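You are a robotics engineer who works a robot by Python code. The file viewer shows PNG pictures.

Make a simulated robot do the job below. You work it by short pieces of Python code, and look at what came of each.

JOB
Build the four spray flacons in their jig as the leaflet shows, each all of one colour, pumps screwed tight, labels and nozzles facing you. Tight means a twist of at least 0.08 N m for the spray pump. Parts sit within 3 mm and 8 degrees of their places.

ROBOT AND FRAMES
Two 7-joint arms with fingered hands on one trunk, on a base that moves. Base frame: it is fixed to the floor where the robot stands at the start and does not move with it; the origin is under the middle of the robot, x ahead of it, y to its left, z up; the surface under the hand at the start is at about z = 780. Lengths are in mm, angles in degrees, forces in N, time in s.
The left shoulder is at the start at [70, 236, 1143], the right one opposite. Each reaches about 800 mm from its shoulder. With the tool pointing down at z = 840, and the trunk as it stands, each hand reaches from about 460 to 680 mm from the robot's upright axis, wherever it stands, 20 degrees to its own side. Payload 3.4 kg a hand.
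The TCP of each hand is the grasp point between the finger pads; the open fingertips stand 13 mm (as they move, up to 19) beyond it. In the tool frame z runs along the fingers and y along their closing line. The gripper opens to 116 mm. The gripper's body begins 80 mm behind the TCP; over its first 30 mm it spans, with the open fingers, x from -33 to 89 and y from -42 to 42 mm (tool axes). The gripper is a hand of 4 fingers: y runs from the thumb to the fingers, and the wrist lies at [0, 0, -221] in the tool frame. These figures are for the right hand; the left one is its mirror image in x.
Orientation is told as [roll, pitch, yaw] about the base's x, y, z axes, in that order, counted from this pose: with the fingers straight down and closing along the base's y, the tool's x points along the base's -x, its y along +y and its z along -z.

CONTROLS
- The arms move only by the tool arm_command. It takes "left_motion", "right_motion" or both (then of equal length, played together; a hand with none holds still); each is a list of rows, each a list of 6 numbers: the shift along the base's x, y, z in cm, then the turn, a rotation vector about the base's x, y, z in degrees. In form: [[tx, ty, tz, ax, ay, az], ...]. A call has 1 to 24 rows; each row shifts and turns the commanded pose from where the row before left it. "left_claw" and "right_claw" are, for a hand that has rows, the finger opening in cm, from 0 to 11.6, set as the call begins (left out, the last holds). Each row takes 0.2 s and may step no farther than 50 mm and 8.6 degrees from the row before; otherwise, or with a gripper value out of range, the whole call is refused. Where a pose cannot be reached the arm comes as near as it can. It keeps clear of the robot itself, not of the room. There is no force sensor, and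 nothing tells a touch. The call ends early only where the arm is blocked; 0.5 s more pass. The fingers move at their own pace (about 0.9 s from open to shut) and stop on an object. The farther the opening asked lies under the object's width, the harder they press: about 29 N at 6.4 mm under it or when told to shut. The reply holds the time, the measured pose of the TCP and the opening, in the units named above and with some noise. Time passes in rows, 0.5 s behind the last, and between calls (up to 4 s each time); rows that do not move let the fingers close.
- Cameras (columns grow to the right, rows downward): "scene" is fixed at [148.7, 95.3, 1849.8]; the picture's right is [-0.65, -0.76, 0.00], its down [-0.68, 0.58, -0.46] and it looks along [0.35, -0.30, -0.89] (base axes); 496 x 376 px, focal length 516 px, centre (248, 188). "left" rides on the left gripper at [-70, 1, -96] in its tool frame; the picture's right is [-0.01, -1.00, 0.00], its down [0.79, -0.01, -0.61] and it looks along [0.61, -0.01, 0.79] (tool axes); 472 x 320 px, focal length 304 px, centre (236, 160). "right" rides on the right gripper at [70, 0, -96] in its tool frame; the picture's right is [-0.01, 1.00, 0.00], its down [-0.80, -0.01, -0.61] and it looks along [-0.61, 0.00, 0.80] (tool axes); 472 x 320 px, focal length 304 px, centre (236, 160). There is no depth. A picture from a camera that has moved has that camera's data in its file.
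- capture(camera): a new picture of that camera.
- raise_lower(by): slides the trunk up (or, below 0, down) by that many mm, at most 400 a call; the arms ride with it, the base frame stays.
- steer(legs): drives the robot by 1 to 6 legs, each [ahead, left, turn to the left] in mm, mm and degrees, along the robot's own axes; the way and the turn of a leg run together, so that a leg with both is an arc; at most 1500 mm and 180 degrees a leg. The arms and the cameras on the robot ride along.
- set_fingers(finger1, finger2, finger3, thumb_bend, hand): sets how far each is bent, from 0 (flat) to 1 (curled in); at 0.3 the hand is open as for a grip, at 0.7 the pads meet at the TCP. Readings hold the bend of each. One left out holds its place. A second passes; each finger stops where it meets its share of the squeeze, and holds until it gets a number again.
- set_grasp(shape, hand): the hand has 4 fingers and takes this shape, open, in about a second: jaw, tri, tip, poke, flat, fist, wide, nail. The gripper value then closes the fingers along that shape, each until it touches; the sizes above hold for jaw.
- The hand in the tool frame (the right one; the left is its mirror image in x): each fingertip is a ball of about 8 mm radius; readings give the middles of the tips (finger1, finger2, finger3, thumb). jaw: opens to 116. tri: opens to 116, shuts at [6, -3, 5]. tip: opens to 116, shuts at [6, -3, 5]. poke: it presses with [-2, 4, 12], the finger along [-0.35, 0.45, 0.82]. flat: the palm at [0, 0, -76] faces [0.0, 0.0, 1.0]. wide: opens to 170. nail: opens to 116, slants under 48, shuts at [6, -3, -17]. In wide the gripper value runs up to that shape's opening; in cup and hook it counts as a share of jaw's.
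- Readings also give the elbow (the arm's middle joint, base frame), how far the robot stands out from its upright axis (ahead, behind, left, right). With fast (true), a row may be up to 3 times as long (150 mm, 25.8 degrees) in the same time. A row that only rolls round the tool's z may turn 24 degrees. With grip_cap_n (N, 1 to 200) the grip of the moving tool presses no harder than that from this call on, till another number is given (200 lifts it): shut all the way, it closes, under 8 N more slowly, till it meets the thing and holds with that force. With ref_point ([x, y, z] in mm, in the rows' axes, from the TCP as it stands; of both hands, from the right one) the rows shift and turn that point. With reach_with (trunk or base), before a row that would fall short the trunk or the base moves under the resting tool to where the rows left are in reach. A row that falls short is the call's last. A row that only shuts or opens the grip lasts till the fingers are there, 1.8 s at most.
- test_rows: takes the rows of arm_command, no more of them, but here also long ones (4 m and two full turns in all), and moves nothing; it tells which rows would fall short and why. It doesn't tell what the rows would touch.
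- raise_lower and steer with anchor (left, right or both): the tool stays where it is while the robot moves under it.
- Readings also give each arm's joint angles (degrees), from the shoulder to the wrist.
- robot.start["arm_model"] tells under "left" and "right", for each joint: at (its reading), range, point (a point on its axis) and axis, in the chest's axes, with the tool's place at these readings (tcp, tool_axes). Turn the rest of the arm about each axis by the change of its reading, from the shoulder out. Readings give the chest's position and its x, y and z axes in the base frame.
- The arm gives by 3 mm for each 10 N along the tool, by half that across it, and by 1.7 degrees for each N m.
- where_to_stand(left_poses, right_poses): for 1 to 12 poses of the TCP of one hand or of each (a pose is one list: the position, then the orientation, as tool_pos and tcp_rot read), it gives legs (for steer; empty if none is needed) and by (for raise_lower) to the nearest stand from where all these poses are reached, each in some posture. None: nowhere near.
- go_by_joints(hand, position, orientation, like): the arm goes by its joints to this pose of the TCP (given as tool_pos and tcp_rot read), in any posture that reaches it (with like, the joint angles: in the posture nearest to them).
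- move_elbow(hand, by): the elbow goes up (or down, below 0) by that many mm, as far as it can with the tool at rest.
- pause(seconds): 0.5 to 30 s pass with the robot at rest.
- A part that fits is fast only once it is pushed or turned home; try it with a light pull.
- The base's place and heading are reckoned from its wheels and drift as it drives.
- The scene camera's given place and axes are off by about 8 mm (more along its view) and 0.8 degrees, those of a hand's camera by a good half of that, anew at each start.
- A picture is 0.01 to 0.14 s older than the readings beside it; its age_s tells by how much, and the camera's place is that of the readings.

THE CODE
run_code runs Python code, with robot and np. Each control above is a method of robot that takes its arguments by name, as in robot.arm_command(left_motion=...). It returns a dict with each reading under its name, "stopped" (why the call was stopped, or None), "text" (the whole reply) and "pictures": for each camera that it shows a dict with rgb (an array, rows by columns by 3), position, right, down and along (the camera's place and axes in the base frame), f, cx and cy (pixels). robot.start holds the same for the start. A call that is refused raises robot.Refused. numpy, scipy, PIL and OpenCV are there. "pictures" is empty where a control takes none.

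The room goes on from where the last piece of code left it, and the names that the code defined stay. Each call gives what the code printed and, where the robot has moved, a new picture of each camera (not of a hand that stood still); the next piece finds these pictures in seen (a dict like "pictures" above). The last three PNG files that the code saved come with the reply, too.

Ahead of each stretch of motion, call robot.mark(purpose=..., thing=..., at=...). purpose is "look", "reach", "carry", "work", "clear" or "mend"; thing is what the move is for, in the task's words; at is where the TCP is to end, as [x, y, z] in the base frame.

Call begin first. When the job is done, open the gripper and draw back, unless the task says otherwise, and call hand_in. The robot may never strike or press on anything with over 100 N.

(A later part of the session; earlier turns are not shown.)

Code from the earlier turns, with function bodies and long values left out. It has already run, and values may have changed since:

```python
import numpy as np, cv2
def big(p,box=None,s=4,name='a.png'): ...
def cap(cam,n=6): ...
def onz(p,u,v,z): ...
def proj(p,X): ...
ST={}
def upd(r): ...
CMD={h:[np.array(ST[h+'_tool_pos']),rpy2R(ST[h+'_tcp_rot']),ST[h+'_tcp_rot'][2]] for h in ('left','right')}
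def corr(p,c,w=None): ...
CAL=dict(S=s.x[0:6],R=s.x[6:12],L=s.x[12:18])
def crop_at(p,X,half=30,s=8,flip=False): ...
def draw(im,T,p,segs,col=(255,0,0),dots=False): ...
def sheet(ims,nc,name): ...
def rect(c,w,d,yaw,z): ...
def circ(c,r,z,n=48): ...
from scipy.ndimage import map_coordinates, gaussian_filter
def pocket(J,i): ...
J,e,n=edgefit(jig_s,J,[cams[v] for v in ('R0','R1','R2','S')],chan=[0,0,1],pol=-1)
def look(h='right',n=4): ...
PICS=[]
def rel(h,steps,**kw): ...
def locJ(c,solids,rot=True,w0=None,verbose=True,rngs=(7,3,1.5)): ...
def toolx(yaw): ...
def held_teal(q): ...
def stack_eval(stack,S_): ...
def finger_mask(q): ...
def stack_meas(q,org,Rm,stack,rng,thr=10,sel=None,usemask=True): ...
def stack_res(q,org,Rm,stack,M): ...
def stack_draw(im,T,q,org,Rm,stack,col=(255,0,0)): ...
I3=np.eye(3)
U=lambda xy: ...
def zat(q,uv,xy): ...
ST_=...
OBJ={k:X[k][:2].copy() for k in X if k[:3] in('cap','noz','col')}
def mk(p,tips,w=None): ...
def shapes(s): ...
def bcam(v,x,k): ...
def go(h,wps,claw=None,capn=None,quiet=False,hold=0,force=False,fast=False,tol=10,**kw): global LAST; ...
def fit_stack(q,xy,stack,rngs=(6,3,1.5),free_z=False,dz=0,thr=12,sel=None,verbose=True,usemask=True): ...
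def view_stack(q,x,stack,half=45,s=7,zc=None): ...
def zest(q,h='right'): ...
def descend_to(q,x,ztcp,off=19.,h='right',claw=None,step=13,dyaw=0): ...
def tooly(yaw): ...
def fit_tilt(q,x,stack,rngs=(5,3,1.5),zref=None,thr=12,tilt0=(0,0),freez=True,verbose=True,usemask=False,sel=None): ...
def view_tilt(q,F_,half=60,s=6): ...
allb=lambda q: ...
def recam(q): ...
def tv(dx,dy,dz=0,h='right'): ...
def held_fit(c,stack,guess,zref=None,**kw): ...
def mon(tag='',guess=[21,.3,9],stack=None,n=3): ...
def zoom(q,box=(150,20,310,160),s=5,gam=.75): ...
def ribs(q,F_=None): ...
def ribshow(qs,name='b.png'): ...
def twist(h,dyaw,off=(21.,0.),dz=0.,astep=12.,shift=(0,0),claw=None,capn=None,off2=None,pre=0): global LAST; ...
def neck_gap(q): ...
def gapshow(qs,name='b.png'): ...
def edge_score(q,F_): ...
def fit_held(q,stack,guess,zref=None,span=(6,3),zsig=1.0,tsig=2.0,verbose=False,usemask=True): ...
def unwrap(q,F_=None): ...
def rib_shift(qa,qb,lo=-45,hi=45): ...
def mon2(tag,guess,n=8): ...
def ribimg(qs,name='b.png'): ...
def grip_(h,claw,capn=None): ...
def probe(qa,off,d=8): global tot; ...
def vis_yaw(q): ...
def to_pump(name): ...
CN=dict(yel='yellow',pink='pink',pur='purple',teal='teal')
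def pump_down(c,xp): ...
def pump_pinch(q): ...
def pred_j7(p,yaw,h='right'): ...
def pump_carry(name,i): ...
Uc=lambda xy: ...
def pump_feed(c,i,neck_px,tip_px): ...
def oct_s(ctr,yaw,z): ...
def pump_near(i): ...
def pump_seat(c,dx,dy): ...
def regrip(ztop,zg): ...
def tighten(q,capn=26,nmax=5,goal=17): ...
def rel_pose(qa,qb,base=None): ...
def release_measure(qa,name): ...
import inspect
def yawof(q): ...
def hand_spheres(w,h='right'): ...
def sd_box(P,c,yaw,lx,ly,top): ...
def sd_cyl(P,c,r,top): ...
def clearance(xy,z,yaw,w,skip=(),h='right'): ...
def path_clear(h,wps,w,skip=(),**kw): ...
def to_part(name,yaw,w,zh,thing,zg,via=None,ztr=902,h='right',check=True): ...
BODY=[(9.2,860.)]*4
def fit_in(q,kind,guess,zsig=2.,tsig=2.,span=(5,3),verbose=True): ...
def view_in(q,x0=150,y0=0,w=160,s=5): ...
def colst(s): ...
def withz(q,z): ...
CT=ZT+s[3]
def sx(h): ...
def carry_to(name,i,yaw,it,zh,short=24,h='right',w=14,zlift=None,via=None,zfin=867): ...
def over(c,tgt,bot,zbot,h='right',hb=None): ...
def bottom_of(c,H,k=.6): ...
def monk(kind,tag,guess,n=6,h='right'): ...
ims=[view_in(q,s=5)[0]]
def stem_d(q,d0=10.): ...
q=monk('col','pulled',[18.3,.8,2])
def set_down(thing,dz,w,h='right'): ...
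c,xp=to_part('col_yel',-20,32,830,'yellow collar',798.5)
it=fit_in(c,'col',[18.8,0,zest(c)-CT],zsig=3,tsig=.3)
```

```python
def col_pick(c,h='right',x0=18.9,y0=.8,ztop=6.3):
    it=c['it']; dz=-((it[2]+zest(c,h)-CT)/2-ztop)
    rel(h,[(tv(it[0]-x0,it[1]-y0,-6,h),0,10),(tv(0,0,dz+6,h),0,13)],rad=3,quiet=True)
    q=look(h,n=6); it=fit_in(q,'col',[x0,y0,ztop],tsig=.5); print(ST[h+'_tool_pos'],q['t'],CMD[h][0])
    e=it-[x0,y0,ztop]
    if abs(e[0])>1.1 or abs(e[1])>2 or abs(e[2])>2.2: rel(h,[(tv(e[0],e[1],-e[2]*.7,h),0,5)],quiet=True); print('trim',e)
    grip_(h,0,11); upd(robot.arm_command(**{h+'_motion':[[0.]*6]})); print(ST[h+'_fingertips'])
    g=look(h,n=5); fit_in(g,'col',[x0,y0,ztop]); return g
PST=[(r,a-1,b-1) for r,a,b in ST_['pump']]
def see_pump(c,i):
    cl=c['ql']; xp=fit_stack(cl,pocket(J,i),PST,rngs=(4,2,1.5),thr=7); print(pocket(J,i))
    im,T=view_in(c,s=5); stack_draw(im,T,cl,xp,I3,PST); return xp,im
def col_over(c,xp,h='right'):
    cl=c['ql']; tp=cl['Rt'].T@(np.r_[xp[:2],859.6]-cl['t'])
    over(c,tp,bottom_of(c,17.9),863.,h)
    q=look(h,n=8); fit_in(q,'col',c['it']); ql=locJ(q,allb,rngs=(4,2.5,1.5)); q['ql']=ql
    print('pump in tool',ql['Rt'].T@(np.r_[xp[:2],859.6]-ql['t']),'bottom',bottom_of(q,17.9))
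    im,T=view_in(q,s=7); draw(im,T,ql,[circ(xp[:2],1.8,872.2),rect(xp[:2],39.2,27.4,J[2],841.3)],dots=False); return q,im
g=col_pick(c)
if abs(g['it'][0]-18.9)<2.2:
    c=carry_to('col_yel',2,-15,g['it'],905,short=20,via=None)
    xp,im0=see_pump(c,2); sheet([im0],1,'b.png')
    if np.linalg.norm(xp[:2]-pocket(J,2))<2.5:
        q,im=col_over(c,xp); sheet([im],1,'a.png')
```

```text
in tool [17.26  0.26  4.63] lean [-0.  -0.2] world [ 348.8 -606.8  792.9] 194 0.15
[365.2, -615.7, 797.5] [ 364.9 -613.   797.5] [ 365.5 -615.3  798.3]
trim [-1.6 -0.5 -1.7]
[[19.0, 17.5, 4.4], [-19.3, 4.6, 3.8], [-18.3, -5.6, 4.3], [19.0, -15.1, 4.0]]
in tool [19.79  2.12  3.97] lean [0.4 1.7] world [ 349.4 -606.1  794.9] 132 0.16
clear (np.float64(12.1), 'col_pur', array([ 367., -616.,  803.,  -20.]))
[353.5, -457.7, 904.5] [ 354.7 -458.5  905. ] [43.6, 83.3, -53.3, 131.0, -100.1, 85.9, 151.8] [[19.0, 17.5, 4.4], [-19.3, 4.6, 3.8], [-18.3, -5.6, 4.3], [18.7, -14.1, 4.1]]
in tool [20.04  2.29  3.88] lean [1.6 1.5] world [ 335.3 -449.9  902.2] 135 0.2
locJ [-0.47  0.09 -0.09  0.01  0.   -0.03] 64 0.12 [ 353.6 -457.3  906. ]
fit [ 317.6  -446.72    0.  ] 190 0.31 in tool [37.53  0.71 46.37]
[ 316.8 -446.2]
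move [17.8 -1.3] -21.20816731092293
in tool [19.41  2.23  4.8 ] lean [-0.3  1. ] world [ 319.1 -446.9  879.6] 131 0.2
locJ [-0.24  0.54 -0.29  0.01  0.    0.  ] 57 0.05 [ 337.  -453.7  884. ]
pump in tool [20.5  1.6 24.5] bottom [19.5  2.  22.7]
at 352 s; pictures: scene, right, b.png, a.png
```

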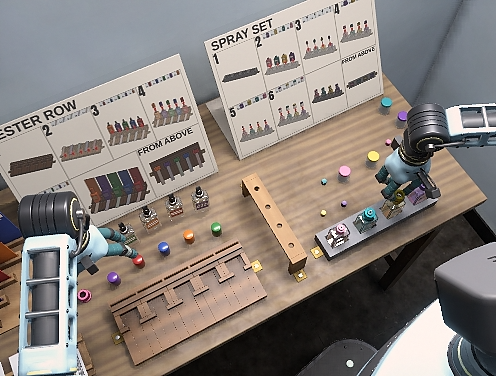

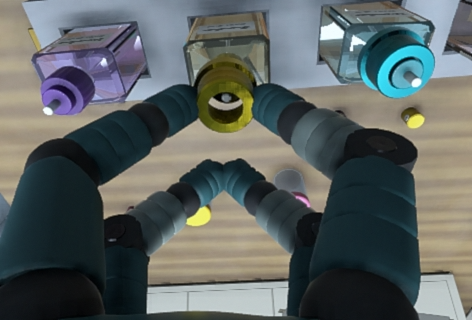

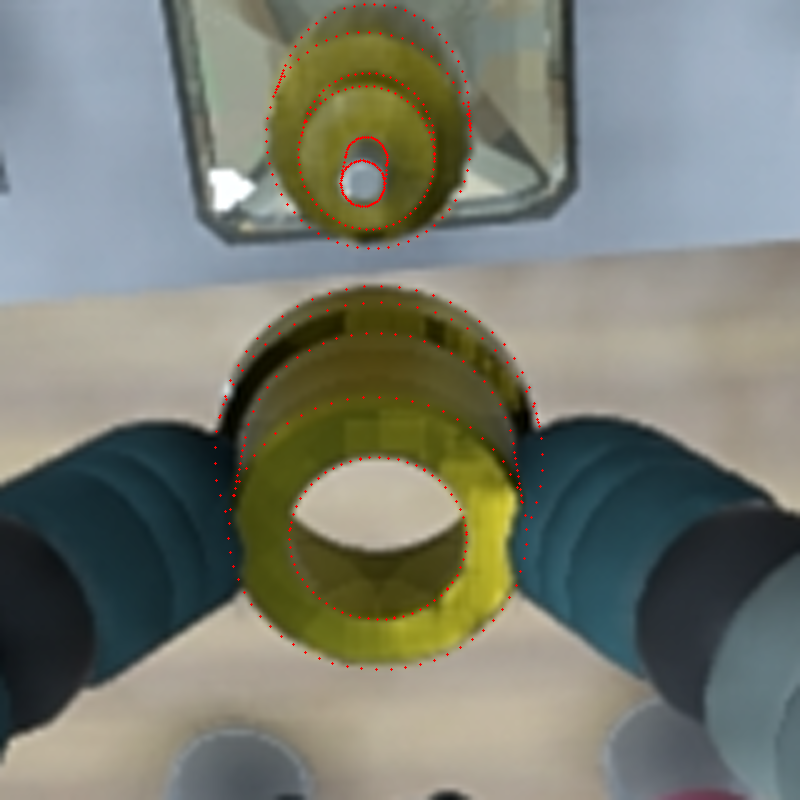

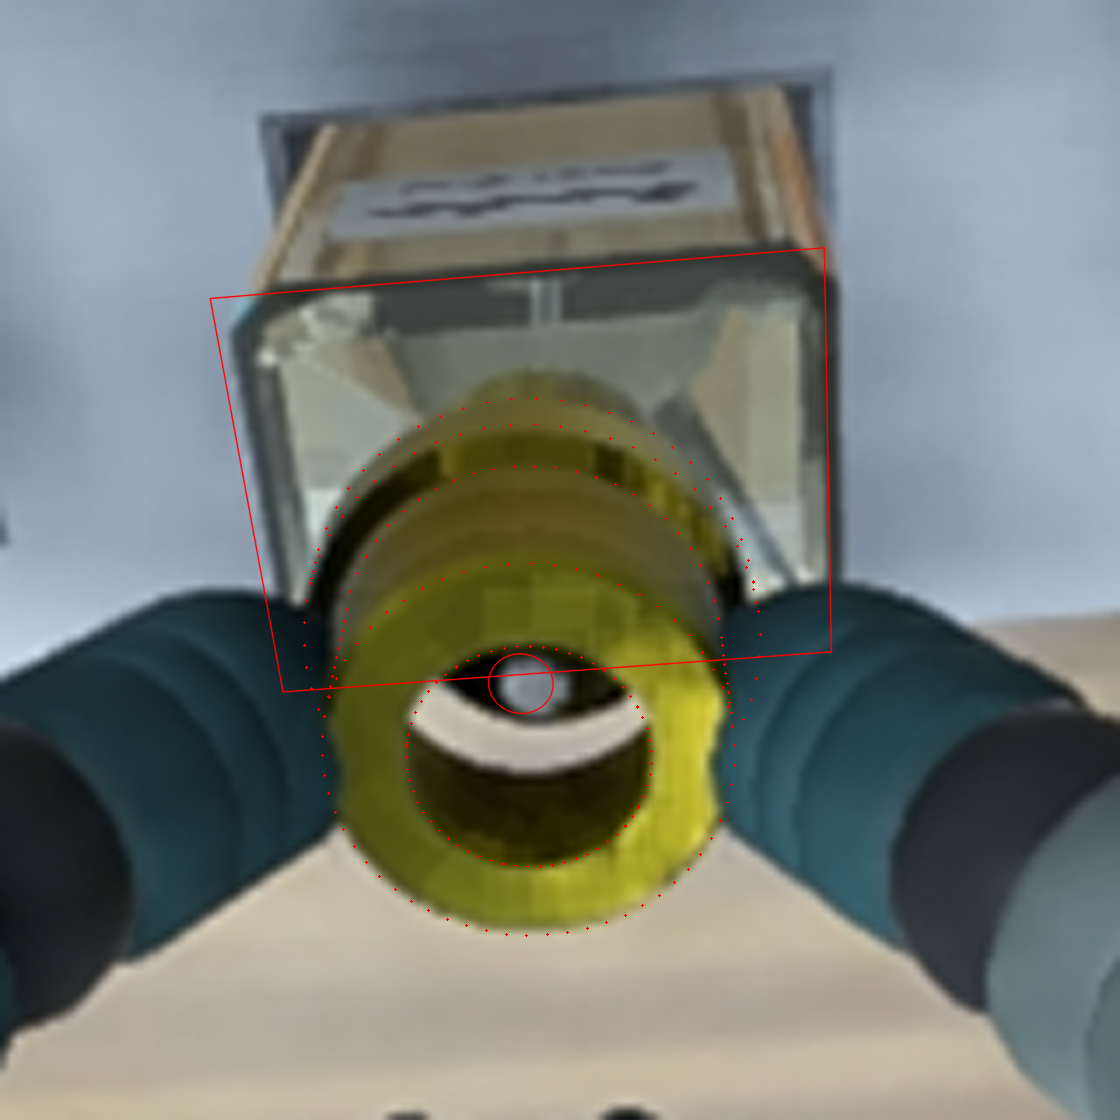

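```python
def col_seat(q,dx,dy,name,h='right'):
    rel(h,[(tv(dx,dy,-.5,h),0,5),(tv(0,0,-7.5,h),0,4)],rad=.5,ease=False,quiet=True)
    q=monk('col','entered',q['it'],h=h); ims=[view_in(q,s=4)[0]]; top=(q['ql']['t']+q['ql']['Rt']@q['it'])[2]
    sd=stem_d(q,872.2-top); print('stem',sd)
    if top>875: sheet(ims,2,'a.png'); raise RuntimeError('not entered')
    robot.mark(purpose='work',thing=CN[name]+' collar',at=[float(v) for v in CMD[h][0]+[0,0,-17]])
    D=top-862.4
    rel(h,[(tv(0,sd[1]*.7,-3,h),0,5),(tv(0,0,3-D,h),0,5),(tv(0,0,-8,h),0,3)],rad=.5,ease=False,quiet=True,claw=0,capn=20)
    q=monk('col','pressed',q['it']-[.5*sx(h),1,2.5],h=h); sd=stem_d(q); print('stem',sd); ims.append(view_in(q,s=4)[0]); load=q['ql']['t'][2]-CMD[h][0][2]
    rel(h,[(tv(0,0,load+2+3.5,h),0,5)],ease=False,quiet=True,claw=0,capn=12)
    q=monk('col','pulled',q['it']+[0,1,2],h=h); sd2=stem_d(q,8.5); print('stem',sd2); ims.append(view_in(q,s=4)[0]); sheet(ims,3,'a.png'); return q,sd2
q,sd=col_seat(q,1.3,0,'yel')
```

```text
entered cmd z 875.8 read 875.0 cam 876.1 loc 875.6 in tool [19.52  2.29  4.71] lean [0.4 1.8] world [ 318.2 -445.3  870.9] 17.5 -14.1
stem (np.float64(1.95), np.float64(-0.5), 79)
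pressed cmd z 859.2 read 865.6 cam 866.2 loc 865.3 in tool [18.87  1.63  2.85] lean [-0.6  1.1] world [ 317.6 -446.2  862.5] 16.3 -15.1
stem (np.float64(9.25), np.float64(-0.6), 26)
pulled cmd z 870.8 read 868.8 cam 871.0 loc 871.0 in tool [18.86  1.44  5.31] lean [-0.9  0.3] world [ 317.1 -446.6  865.7] 17.9 -15.1
stem (np.float64(9.95), np.float64(-0.6), 44)
at 356 s; pictures: scene, right, a.png
```

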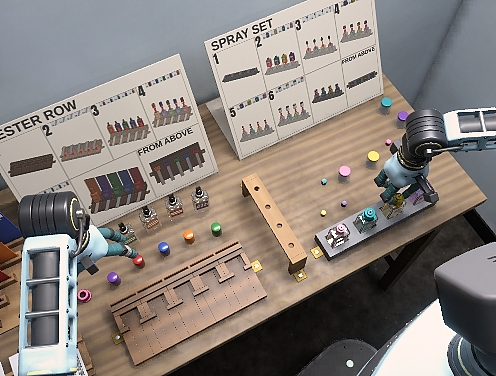

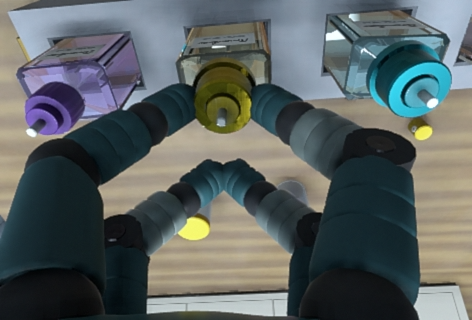

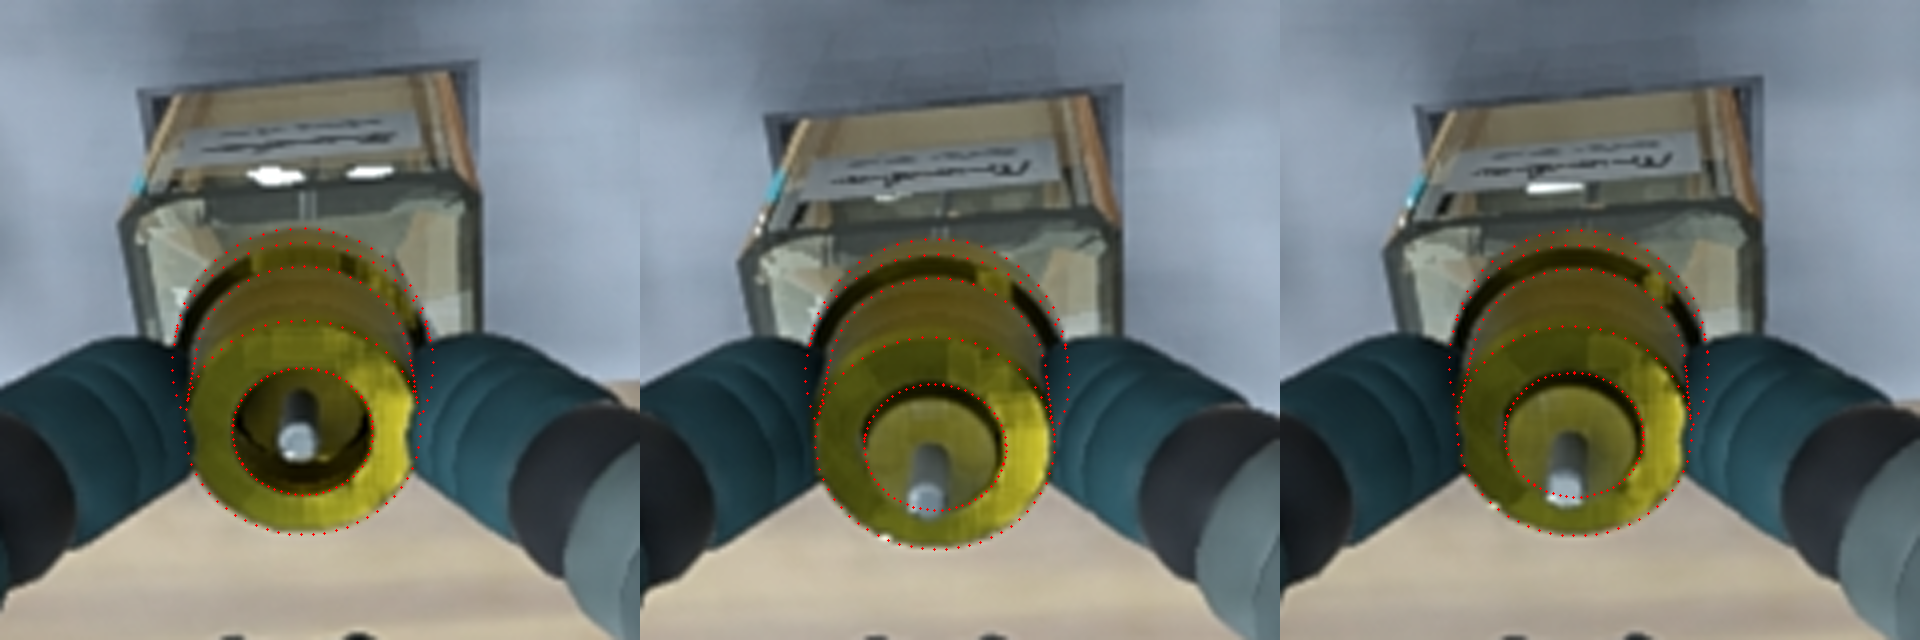

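```python
set_down('yellow collar',-3.7,32); BODY[2]=(11.2,862.3)
print([(y,round(min(clearance(OBJ['col_pur']-18.8*toolx(y),798.5,y,w_,('col_pur',))[0] for w_ in (32,22,12,-5)),1)) for y in list(range(-30,5,5))+list(range(55,135,5))])
print([(y,round(pred_j7([*(OBJ['col_pur']-18.8*toolx(y)),798.5],y))) for y in (-15,60,100,120)])
```

```text
[(-30, np.float64(-0.4)), (-25, np.float64(0.7)), (-20, np.float64(1.5)), (-15, np.float64(0.9)), (-10, np.float64(-0.0)), (-5, np.float64(-1.3)), (0, np.float64(-3.5)), (55, np.float64(1.9)), (60, np.float64(-0.0)), (65, np.float64(-1.3)), (70, np.float64(-1.8)), (75, np.float64(-1.6)), (80, np.float64(-0.6)), (85, np.float64(0.7)), (90, np.float64(1.1)), (95, np.float64(2.4)), (100, np.float64(4.6)), (105, np.float64(7.3)), (110, np.float64(10.4)), (115, np.float64(13.9)), (120, np.float64(17.5)), (125, np.float64(20.5)), (130, np.float64(19.3))]
[(-15, 112), (60, 42), (100, 3), (120, -17)]
at 357 s; pictures: scene, right
```

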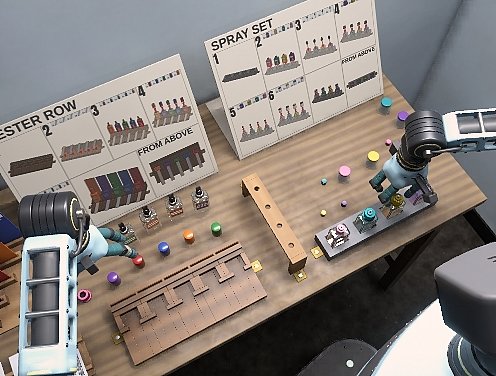

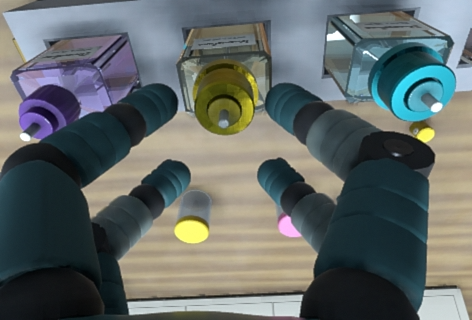

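```python
c,xp=to_part('col_pur',110,32,830,'purple collar',798.5)
it=fit_in(c,'col',c['Rt'].T@(np.r_[xp[:2],CT]-c['t']),zsig=3,tsig=.3); print(zest(c)-CT)
if np.linalg.norm(xp[:2]-OBJ['col_pur'])<5 and abs(it[2]-zest(c)+CT)<4:
    g=col_pick(c,y0=1.2); sheet([view_in(g)[0]],1,'a.png')
    if abs(g['it'][0]-18.9)<2.2:
        p=CMD['right'][0]
        c=carry_to('col_pur',3,20,g['it'],905,short=20,via=None,zlift=885)
        xp,im0=see_pump(c,3); sheet([im0],1,'b.png')
        if np.linalg.norm(xp[:2]-pocket(J,3))<2.5:
            q,im=col_over(c,xp); sheet([im],1,'a.png')
```

```text
clear (np.float64(1.1), 'p2', array([ 336., -455.,  871.,  -15.]))
Traceback (most recent call last):
  File "code146", line 1, in <module>
    c,xp=to_part('col_pur',110,32,830,'purple collar',798.5)
         ~~~~~~~^^^^^^^^^^^^^^^^^^^^^^^^^^^^^^^^^^^^^^^^^^^^
  File "code131", line 16, in to_part
    if check and pc[0]<1.5: raise RuntimeError('too near')
                            ^^^^^^^^^^^^^^^^^^^^^^^^^^^^^^
RuntimeError: too near
at 357 s; pictures: none, as the robot has not moved
```

```python
print(clearance(CMD['right'][0][:2],CMD['right'][0][2],CMD['right'][2],32))
exec(inspect.getsource(to_part).replace('pc[0]<1.5','pc[0]<.3'))
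c,xp=to_part('col_pur',110,32,830,'purple collar',798.5)
it=fit_in(c,'col',c['Rt'].T@(np.r_[xp[:2],CT]-c['t']),zsig=3,tsig=.3); print(zest(c)-CT)
if np.linalg.norm(xp[:2]-OBJ['col_pur'])<5 and abs(it[2]-zest(c)+CT)<4:
    g=col_pick(c,y0=1.2); sheet([view_in(g)[0]],1,'a.png')
    if abs(g['it'][0]-18.9)<2.2:
        p=CMD['right'][0]
        c=carry_to('col_pur',3,20,g['it'],905,short=20,via=None,zlift=885)
        xp,im0=see_pump(c,3); sheet([im0],1,'b.png')
        if np.linalg.norm(xp[:2]-pocket(J,3))<2.5:
            q,im=col_over(c,xp); sheet([im],1,'a.png')
```

```text
(np.float64(1.1001014517405636), 'p2')
clear (np.float64(1.1), 'p2', array([ 336., -455.,  871.,  -15.]))
[407.6, -613.9, 828.6] [ 407.2 -614.5  830. ] [39.1, 83.2, -58.3, 97.7, -98.0, 71.8, -5.6] [119.2, -657.5, 1149.8]
fit [ 415.17 -633.39    0.  ] 205 0.24 in tool [22.62 -0.13 51.16]
in tool [22.71 -0.14 37.05] lean [-0.2 -0.1] world [ 415.2 -633.5  792.6] 205 0.14
36.98026766421344
in tool [19.09  0.27  6.38] lean [-0.2 -0.1] world [ 414.2 -634.7  793.8] 201 0.23
[408.9, -617.5, 798.9] [ 408.  -616.7  800.3] [ 409.7 -617.7  799.3]
[[19.2, 17.7, 4.8], [-18.4, 4.8, 4.2], [-18.6, -6.5, 3.8], [18.7, -15.9, 3.0]]
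in tool [18.56  1.12  7.  ] lean [-0.8  0.8] world [ 413.3 -634.5  793.4] 154 0.21
clear (np.float64(13.7), 'cap_pur', array([ 410., -618.,  801.,  110.]))
[338.0, -502.5, 904.9] [ 339.1 -504.1  905. ] [39.9, 94.5, -53.0, 131.0, -96.2, 77.9, 108.6] [[19.3, 16.8, 4.0], [-18.4, 4.8, 4.2], [-18.6, -6.5, 3.8], [17.9, -15.8, 3.9]]
in tool [18.99  0.69  5.3 ] lean [2.2 0.4] world [ 319.7 -506.5  900.6] 148 0.36
locJ [ 0.14 -0.   -0.02  0.   -0.   -0.06] 77 0.02 [ 337.9 -500.6  905.8]
fit [ 303.4  -516.57    0.  ] 200 0.34 in tool [37.77 -3.14 46.34]
[ 302.5 -516.2]
move [19.2 -3.8] -19.628838927571678
in tool [18.47  0.43  6.06] lean [ 0.8 -0.3] world [ 305.2 -519.5  879.7] 151 0.26
locJ [-1.13  0.73 -0.08  0.01  0.01 -0.07] 121 0.01 [ 321.6 -512.8  885.7]
pump in tool [18.3  2.7 26.1] bottom [18.3  0.5 24. ]
at 369 s; pictures: scene, right, b.png, a.png
```

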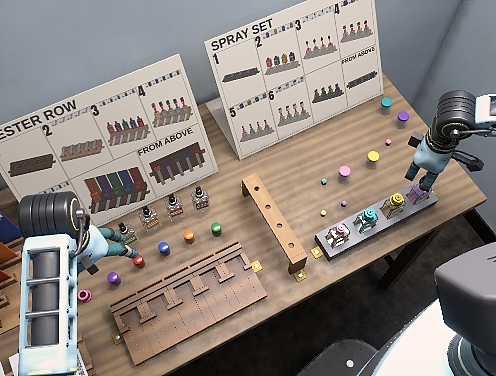

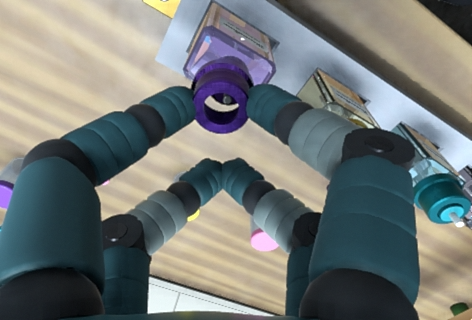

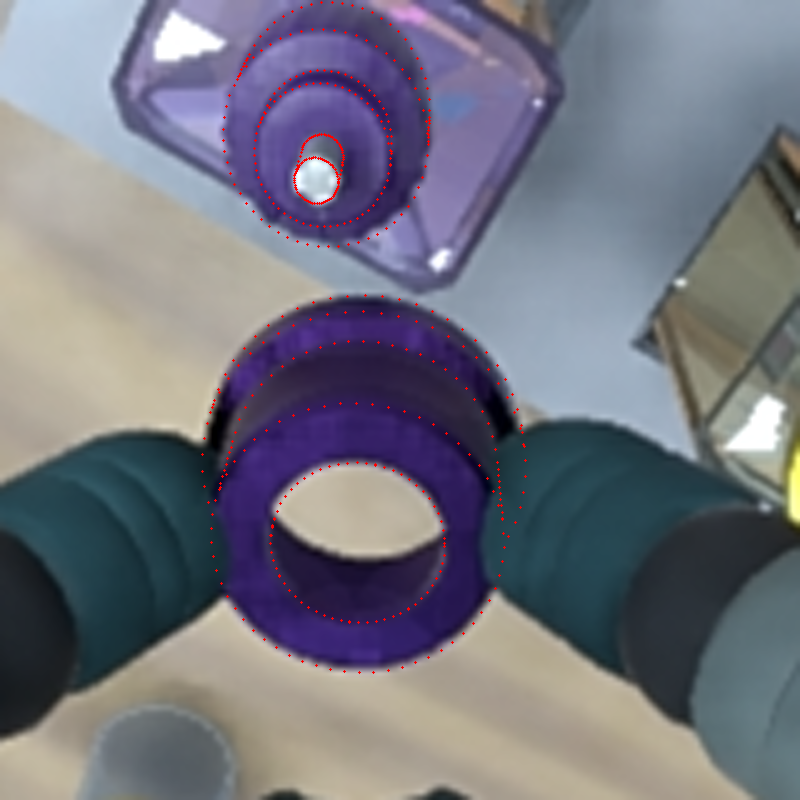

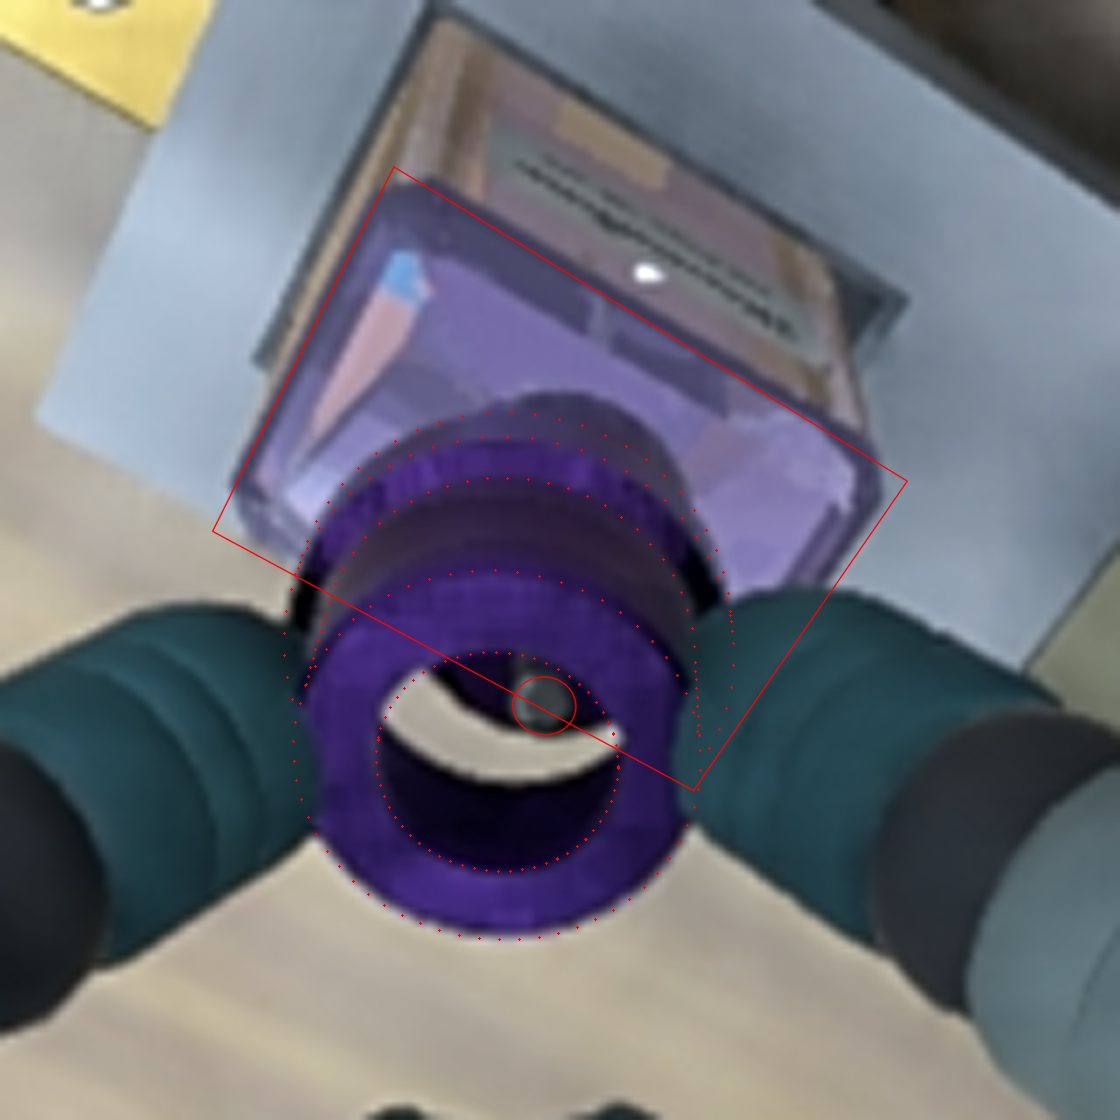

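```python
q,sd=col_seat(q,0.,1.9,'pur')
```

```text
entered cmd z 877.4 read 877.7 cam 877.7 loc 876.1 in tool [18.92  0.27  5.98] lean [ 0.3 -0.8] world [ 303.  -516.6  870.2] 16.8 -16.4
stem (np.float64(1.09), np.float64(-0.2), 109)
pressed cmd z 861.6 read 866.4 cam 866.2 loc 866.3 in tool [18.85  0.03  4.23] lean [ 0.1 -0.2] world [ 303.  -516.6  862.2] 16.6 -15.5
stem (np.float64(9.8), np.float64(-0.0), 64)
pulled cmd z 871.8 read 871.0 cam 871.8 loc 871.6 in tool [18.98  0.39  5.95] lean [-0.2 -0.6] world [ 302.3 -516.4  865.7] 16.9 -16.6
stem (np.float64(9.25), np.float64(-0.1), 44)
at 373 s; pictures: scene, right, a.png
```

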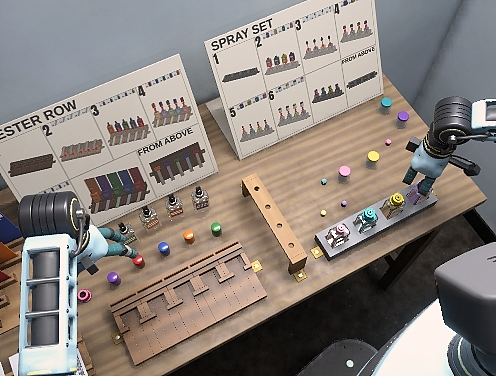

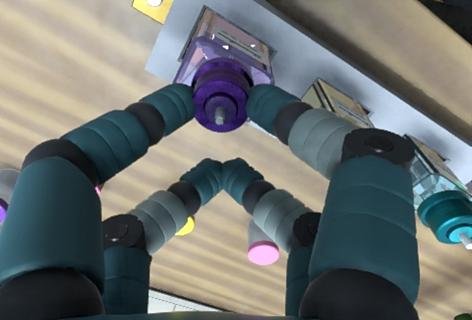

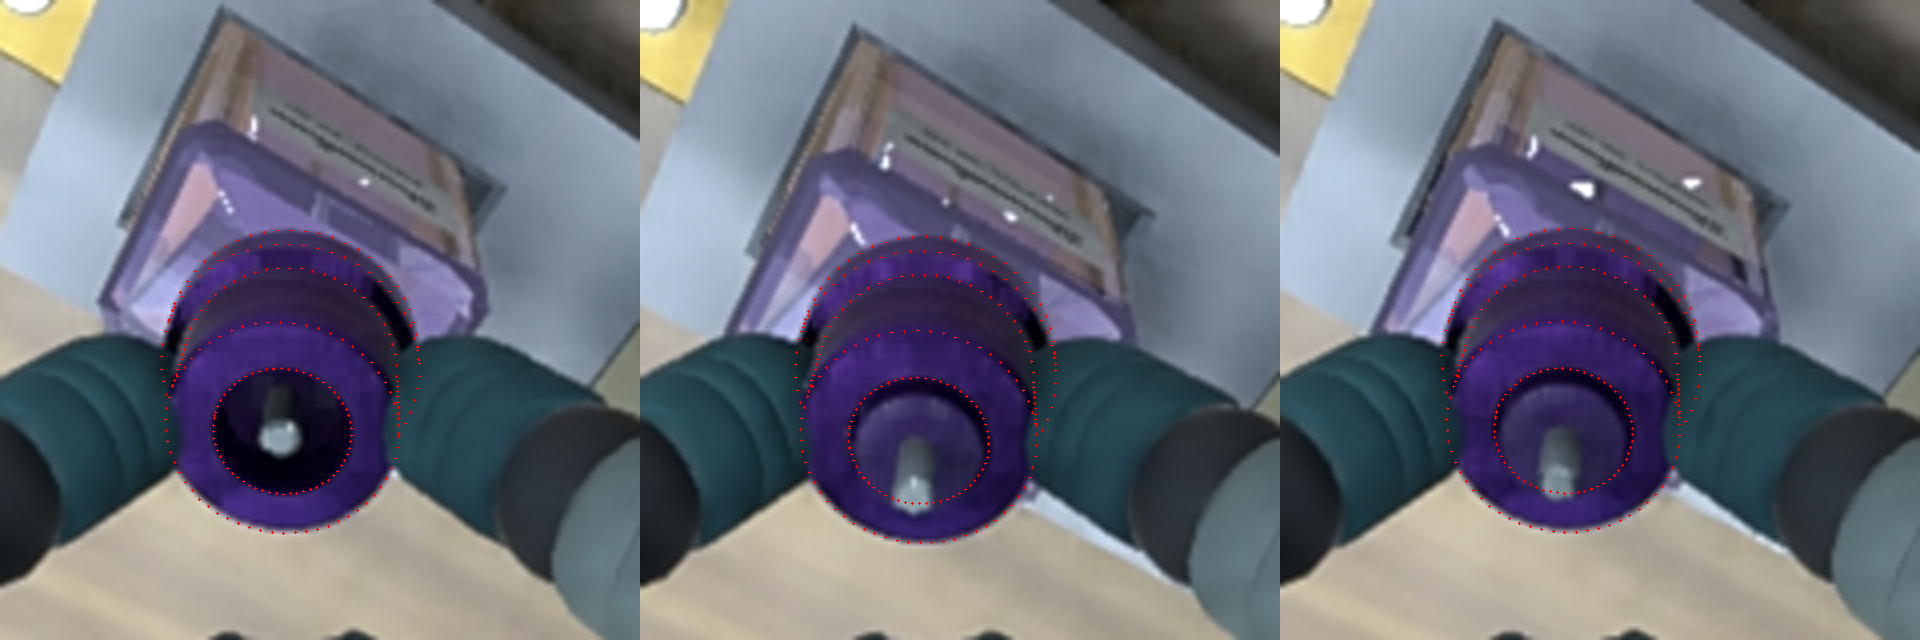

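```python
set_down('purple collar',-3.8,32); BODY[3]=(11.2,862.3)
print(CAL,CMD['left'])
l=look('left',n=6); big(l['rgb'],None,3,'a.png')
sp=cap('scene',8); big(sp['rgb'][150:376,0:260],None,5,'b.png')
```

```text
{'S': array([ 2.2, -1. , -7.3, -0.5, -0.9, -0.5]), 'R': array([ 7.6, -0.8, -2.9,  0.5, -0.5,  0.1]), 'L': array([ 1.4,  1. ,  4.1,  0.8, -0.1, -0.5])} [array([540., 130., 999.]), array([[-1.,  0.,  0.],
       [ 0.,  1.,  0.],
       [ 0.,  0., -1.]]), 0.0]
at 375 s; pictures: scene, right, a.png, b.png
```

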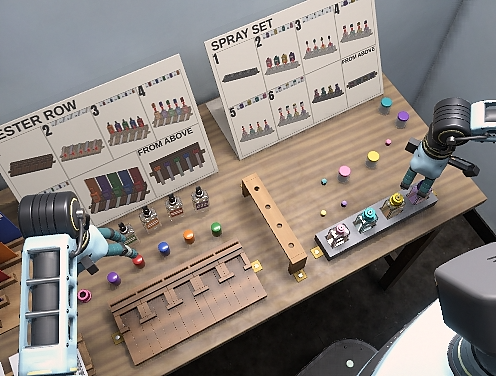

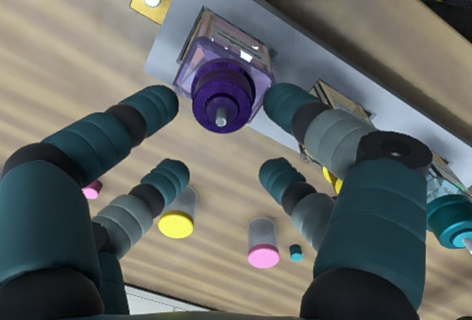

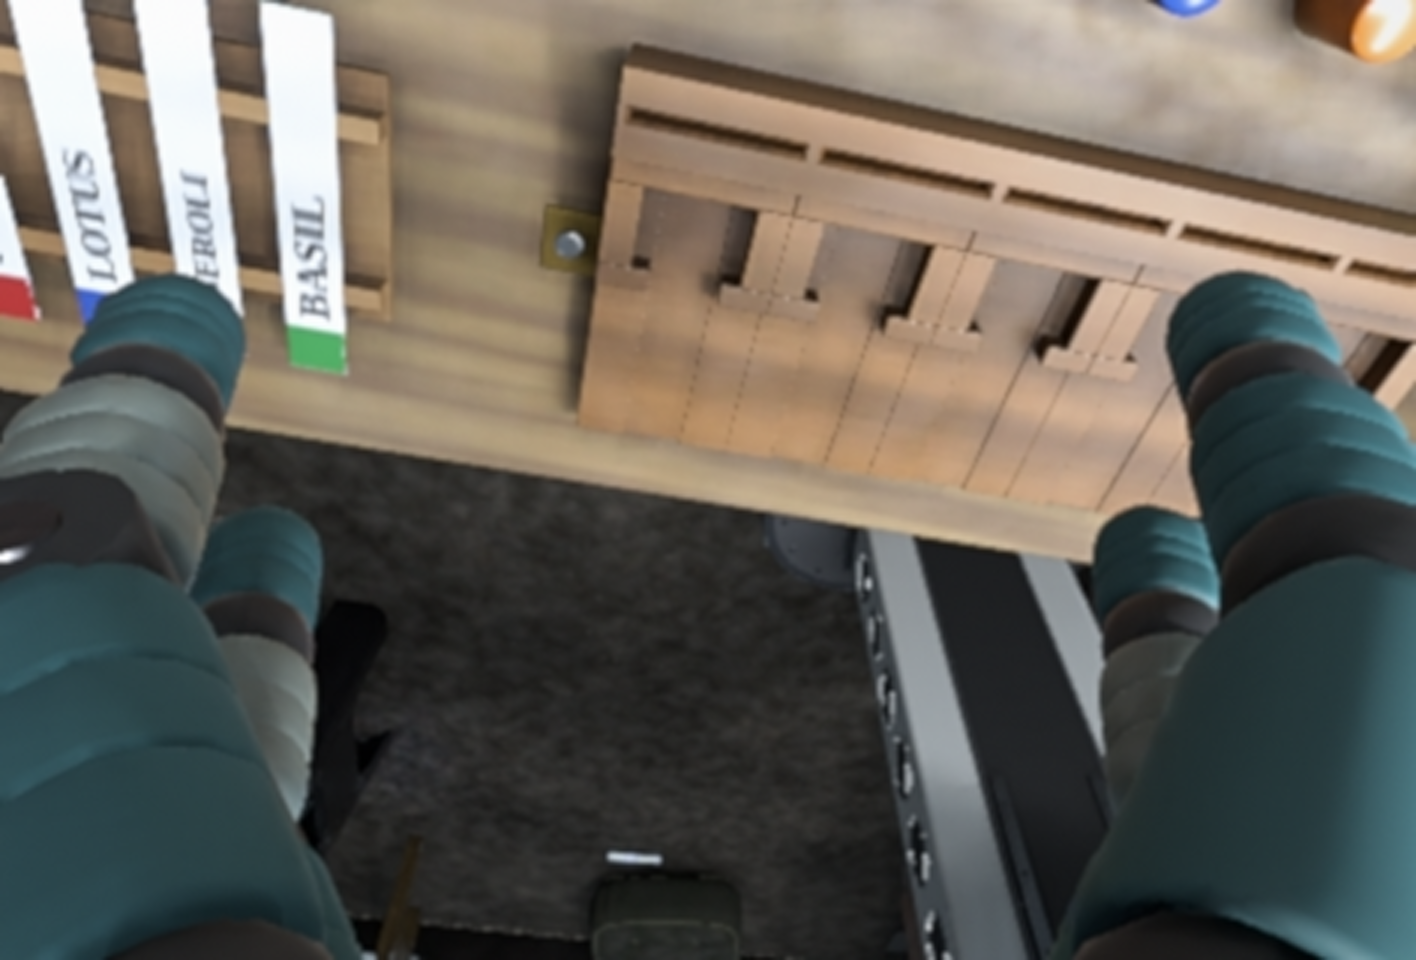

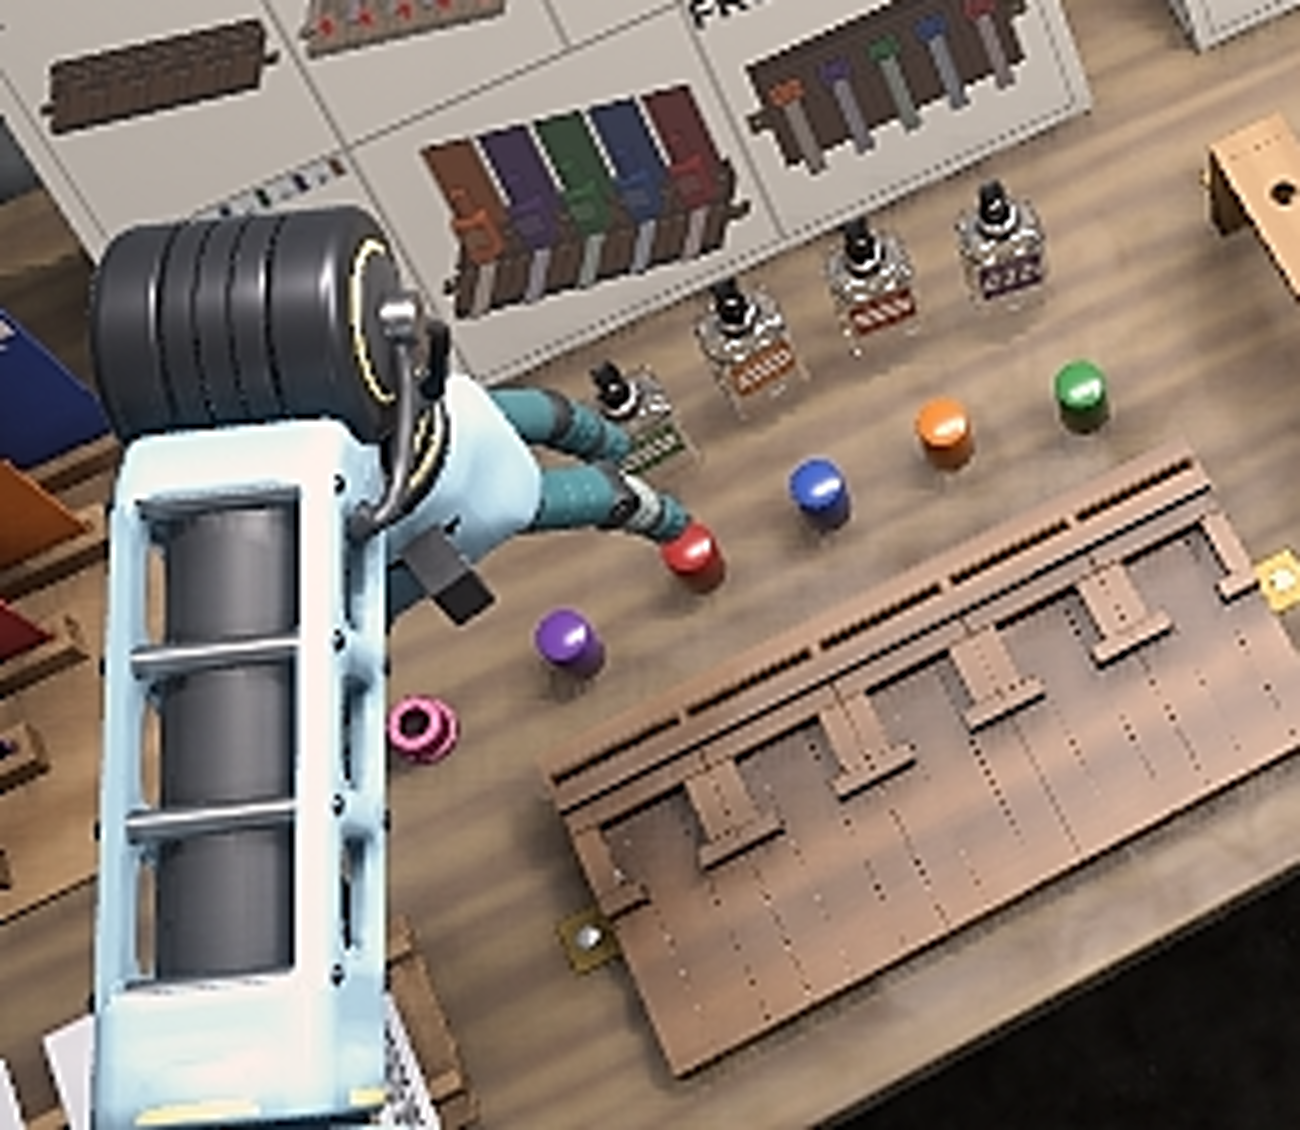

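```python
S0=corr(robot.start['pictures']['scene'],CAL['S']); S1=corr(sp,CAL['S'])
U5=lambda x,y:((x+.5)/5-.5,(y+.5)/5-.5+150)
for nm,px,z in (('collar top',(413,721),792),('pur cap top',(562,634),805),('red cap',(689,547),805),('green cap',(1078,381),805),('jig BL top',(543,768),800),('jig BR top',(1185,443),800),('bottle grn top',(606,375),850),('bottle grn base',(660,460),774),('bottle or',(730,290),850),('leaf corner',(1090,112),775),('leaf2',(480,385),775),('stand',(85,650),780),('stand2',(45,770),780),('strip rack',(405,920),785)):
    print(nm,onz(S1,*U5(*px),z))
big(S0['rgb'][150:376,0:260],None,5,'b.png')
print(ST['left_joint angles'],ST['chest position'])
```

```text
collar top [598.2 186.3 792. ]
pur cap top [584.5 117.3 805. ]
red cap [582.2  54.5 805. ]
green cap [ 536.2 -120.6  805. ]
jig BL top [543.3 154.5 800. ]
jig BR top [ 485.  -139.6  800. ]
bottle grn top [649.5  40.4 850. ]
bottle grn base [637.4  40.3 774. ]
bottle or [648.6 -22.4 850. ]
leaf corner [ 653.2 -216.5  775. ]
leaf2 [719.6  83.1 775. ]
stand [720.6 280.1 780. ]
stand2 [684.6 318.1 780. ]
strip rack [532.  232.8 785. ]
[88.5, 49.5, -80.8, 83.1, -92.0, 97.9, -56.5] [4.5, -155.0, 1182.1]
at 375 s; pictures: b.png
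```

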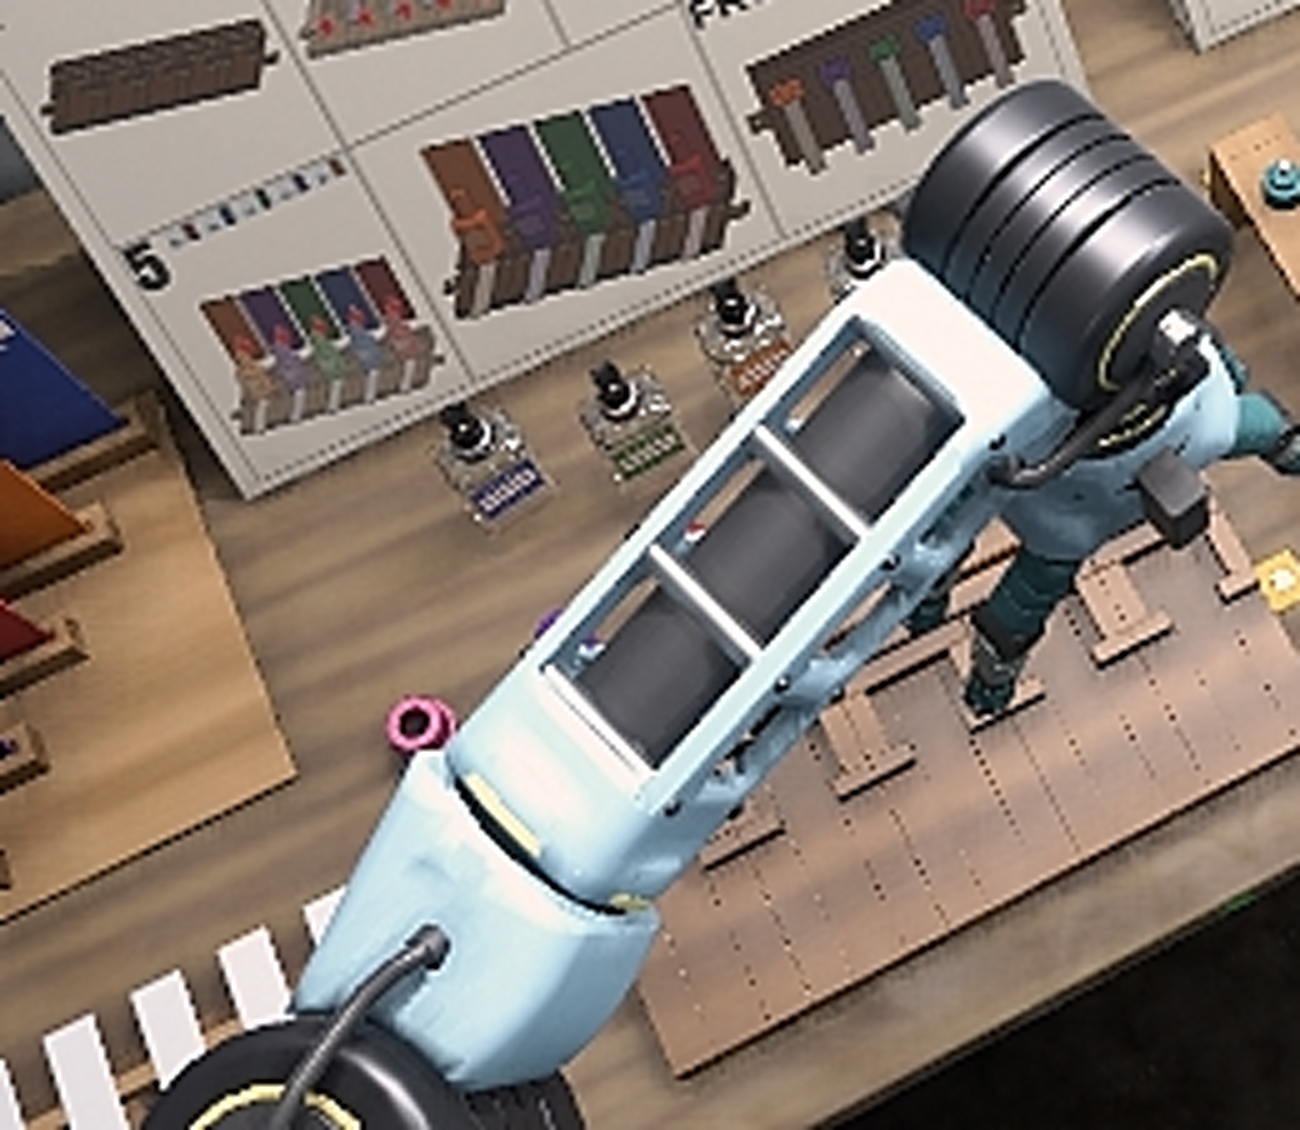

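```python
NZ=ST_['noz']; NT=NZ[0][2]
def noz_views(nm,maxd=300):
    L=[]
    for k,p_ in enumerate(PICS):
        q_=p_.get('ql')
        if q_ is None or k<70: continue
        X=np.r_[OBJ[nm],780.]; uv=proj(q_,X[None])[0]; d=np.linalg.norm(q_['position']-X)
        if 14<uv[0]<458 and 14<uv[1]<300 and (X-q_['position'])@q_['along']>0 and d<maxd:
            fm=finger_mask(p_); u,v=uv.astype(int)
            if fm[v-9:v+9,u-9:u+9].mean()<.1: L.append((k,int(d),int(np.degrees(np.arctan2(*(q_['position']-X)[1::-1])))))
    return L
for nm in ('noz_pink','noz_teal','noz_yel','noz_pur'): print(nm,noz_views(nm))
```

```text
noz_pink []
noz_teal [(77, 277, 152), (80, 273, 152), (95, 259, 160), (133, 267, 170), (136, 267, 170), (140, 247, -169), (159, 256, 161), (160, 256, 161), (161, 255, 161), (169, 280, 171)]
noz_yel [(78, 227, 162), (81, 223, 162), (86, 200, -164), (87, 203, -166), (88, 206, -169), (89, 205, -169), (90, 208, -172), (91, 211, -176), (94, 214, -179), (129, 282, 178), (130, 231, 178), (131, 219, 179), (134, 216, 178), (137, 214, 178), (144, 232, -149), (145, 231, -149), (146, 231, -149), (151, 232, -155), (152, 224, -174), (153, 207, -171), (154, 207, -171), (155, 210, -174), (156, 210, -174), (157, 210, -174), (158, 212, -176), (169, 251, -164), (180, 275, -142), (181, 265, -146), (182, 258, -147), (183, 251, -147)]
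noz_pur [(75, 255, 126), (79, 239, 125), (82, 237, 125), (92, 212, 153), (93, 212, 153), (94, 214, 153), (95, 217, 150), (96, 220, 149), (97, 221, 148), (115, 283, -128), (129, 283, 149), (132, 223, 166), (133, 222, 166), (135, 220, 166), (136, 221, 167), (138, 203, -152), (139, 205, -156), (140, 208, -159), (141, 210, -161), (142, 210, -161), (143, 213, -165), (159, 214, 152), (160, 214, 151), (161, 213, 152), (162, 218, 150), (163, 220, 148), (164, 223, 145), (165, 222, 145), (169, 244, 167), (170, 236, 167), (171, 231, 167), (172, 223, 167), (173, 222, 167), (174, 220, 167), (175, 217, 167), (176, 222, 167), (180, 255, -158)]
at 375 s; pictures: none, as the robot has not moved
```

```python
def recal(p_):
    q_=corr(p_['raw'],CAL['R']); q_['t'],q_['Rt']=p_['t'],p_['Rt']
    if 'tips' in p_: q_['tips']=p_['tips']
    return q_
def noz_views2(nm,maxd=330):
    L=[]
    for k,p_ in enumerate(PICS[:-1]):
        if 'raw' not in p_: continue
        q_=p_.get('ql') if k>=70 and 'ql' in p_ else recal(p_)
        X=np.r_[OBJ[nm],780.]; uv=proj(q_,X[None])[0]; d=np.linalg.norm(q_['position']-X)
        if 12<uv[0]<460 and 12<uv[1]<305 and (X-q_['position'])@q_['along']>0 and d<maxd:
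            fm=finger_mask(q_); u,v=uv.astype(int)
            if fm[v-6:v+6,u-6:u+6].mean()<.3: L.append((k,int(d),int(np.degrees(np.arctan2(*(q_['position']-X)[1::-1])))))
    return L
print(noz_views2('noz_pink')); print([v for v in noz_views2('noz_teal') if v[1]<255]); print([v for v in noz_views2('noz_yel') if v[0]<70 and v[1]<255])
def noz_crop(nm,k,half=14,s=14):
    p_=PICS[k]; q_=p_.get('ql') if k>=70 and 'ql' in p_ else recal(p_)
    x=fit_stack(q_,OBJ[nm],NZ,rngs=(4,2,1.2),verbose=False,thr=6,usemask=False)
    im,T=crop_at(q_,np.r_[x[:2],780],half,s); stack_draw(im,T,q_,x,I3,NZ)
    az0=np.degrees(np.arctan2(*(q_['position'][:2]-x[:2])[::-1]))
    for a in range(-180,180,30):
        if abs((a-az0+180)%360-180)<85:
            uv=T(proj(q_,np.array([[x[0]+5.9*np.cos(np.radians(a)),x[1]+5.9*np.sin(np.radians(a)),774.3]])))[0]
            cv2.putText(im,str(a),(int(uv[0])-14,int(uv[1])-4),cv2.FONT_HERSHEY_SIMPLEX,.42,(255,255,255),1,cv2.LINE_AA)
    cv2.putText(im,'%s %d'%(nm,k),(4,14),cv2.FONT_HERSHEY_SIMPLEX,.45,(0,0,0),1); return im,q_,x,T
sheet([noz_crop(n,k)[0] for n,k in (('noz_teal',140),('noz_teal',160),('noz_yel',86),('noz_yel',144),('noz_yel',153),('noz_pur',133),('noz_pur',138),('noz_pur',160),('noz_pur',174),('noz_pur',79))],5,'a.png')
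```

```text
[(54, 305, 136), (55, 304, 128), (57, 284, 119), (106, 323, 140), (180, 317, 136)]
[(140, 247, -169), (166, 224, -149)]
[(3, 211, -153), (4, 183, -154), (5, 183, -154), (14, 246, -44), (15, 207, -45), (16, 169, -43), (41, 249, -147), (42, 248, -147), (53, 245, -149), (54, 245, -149)]
at 375 s; pictures: a.png
```

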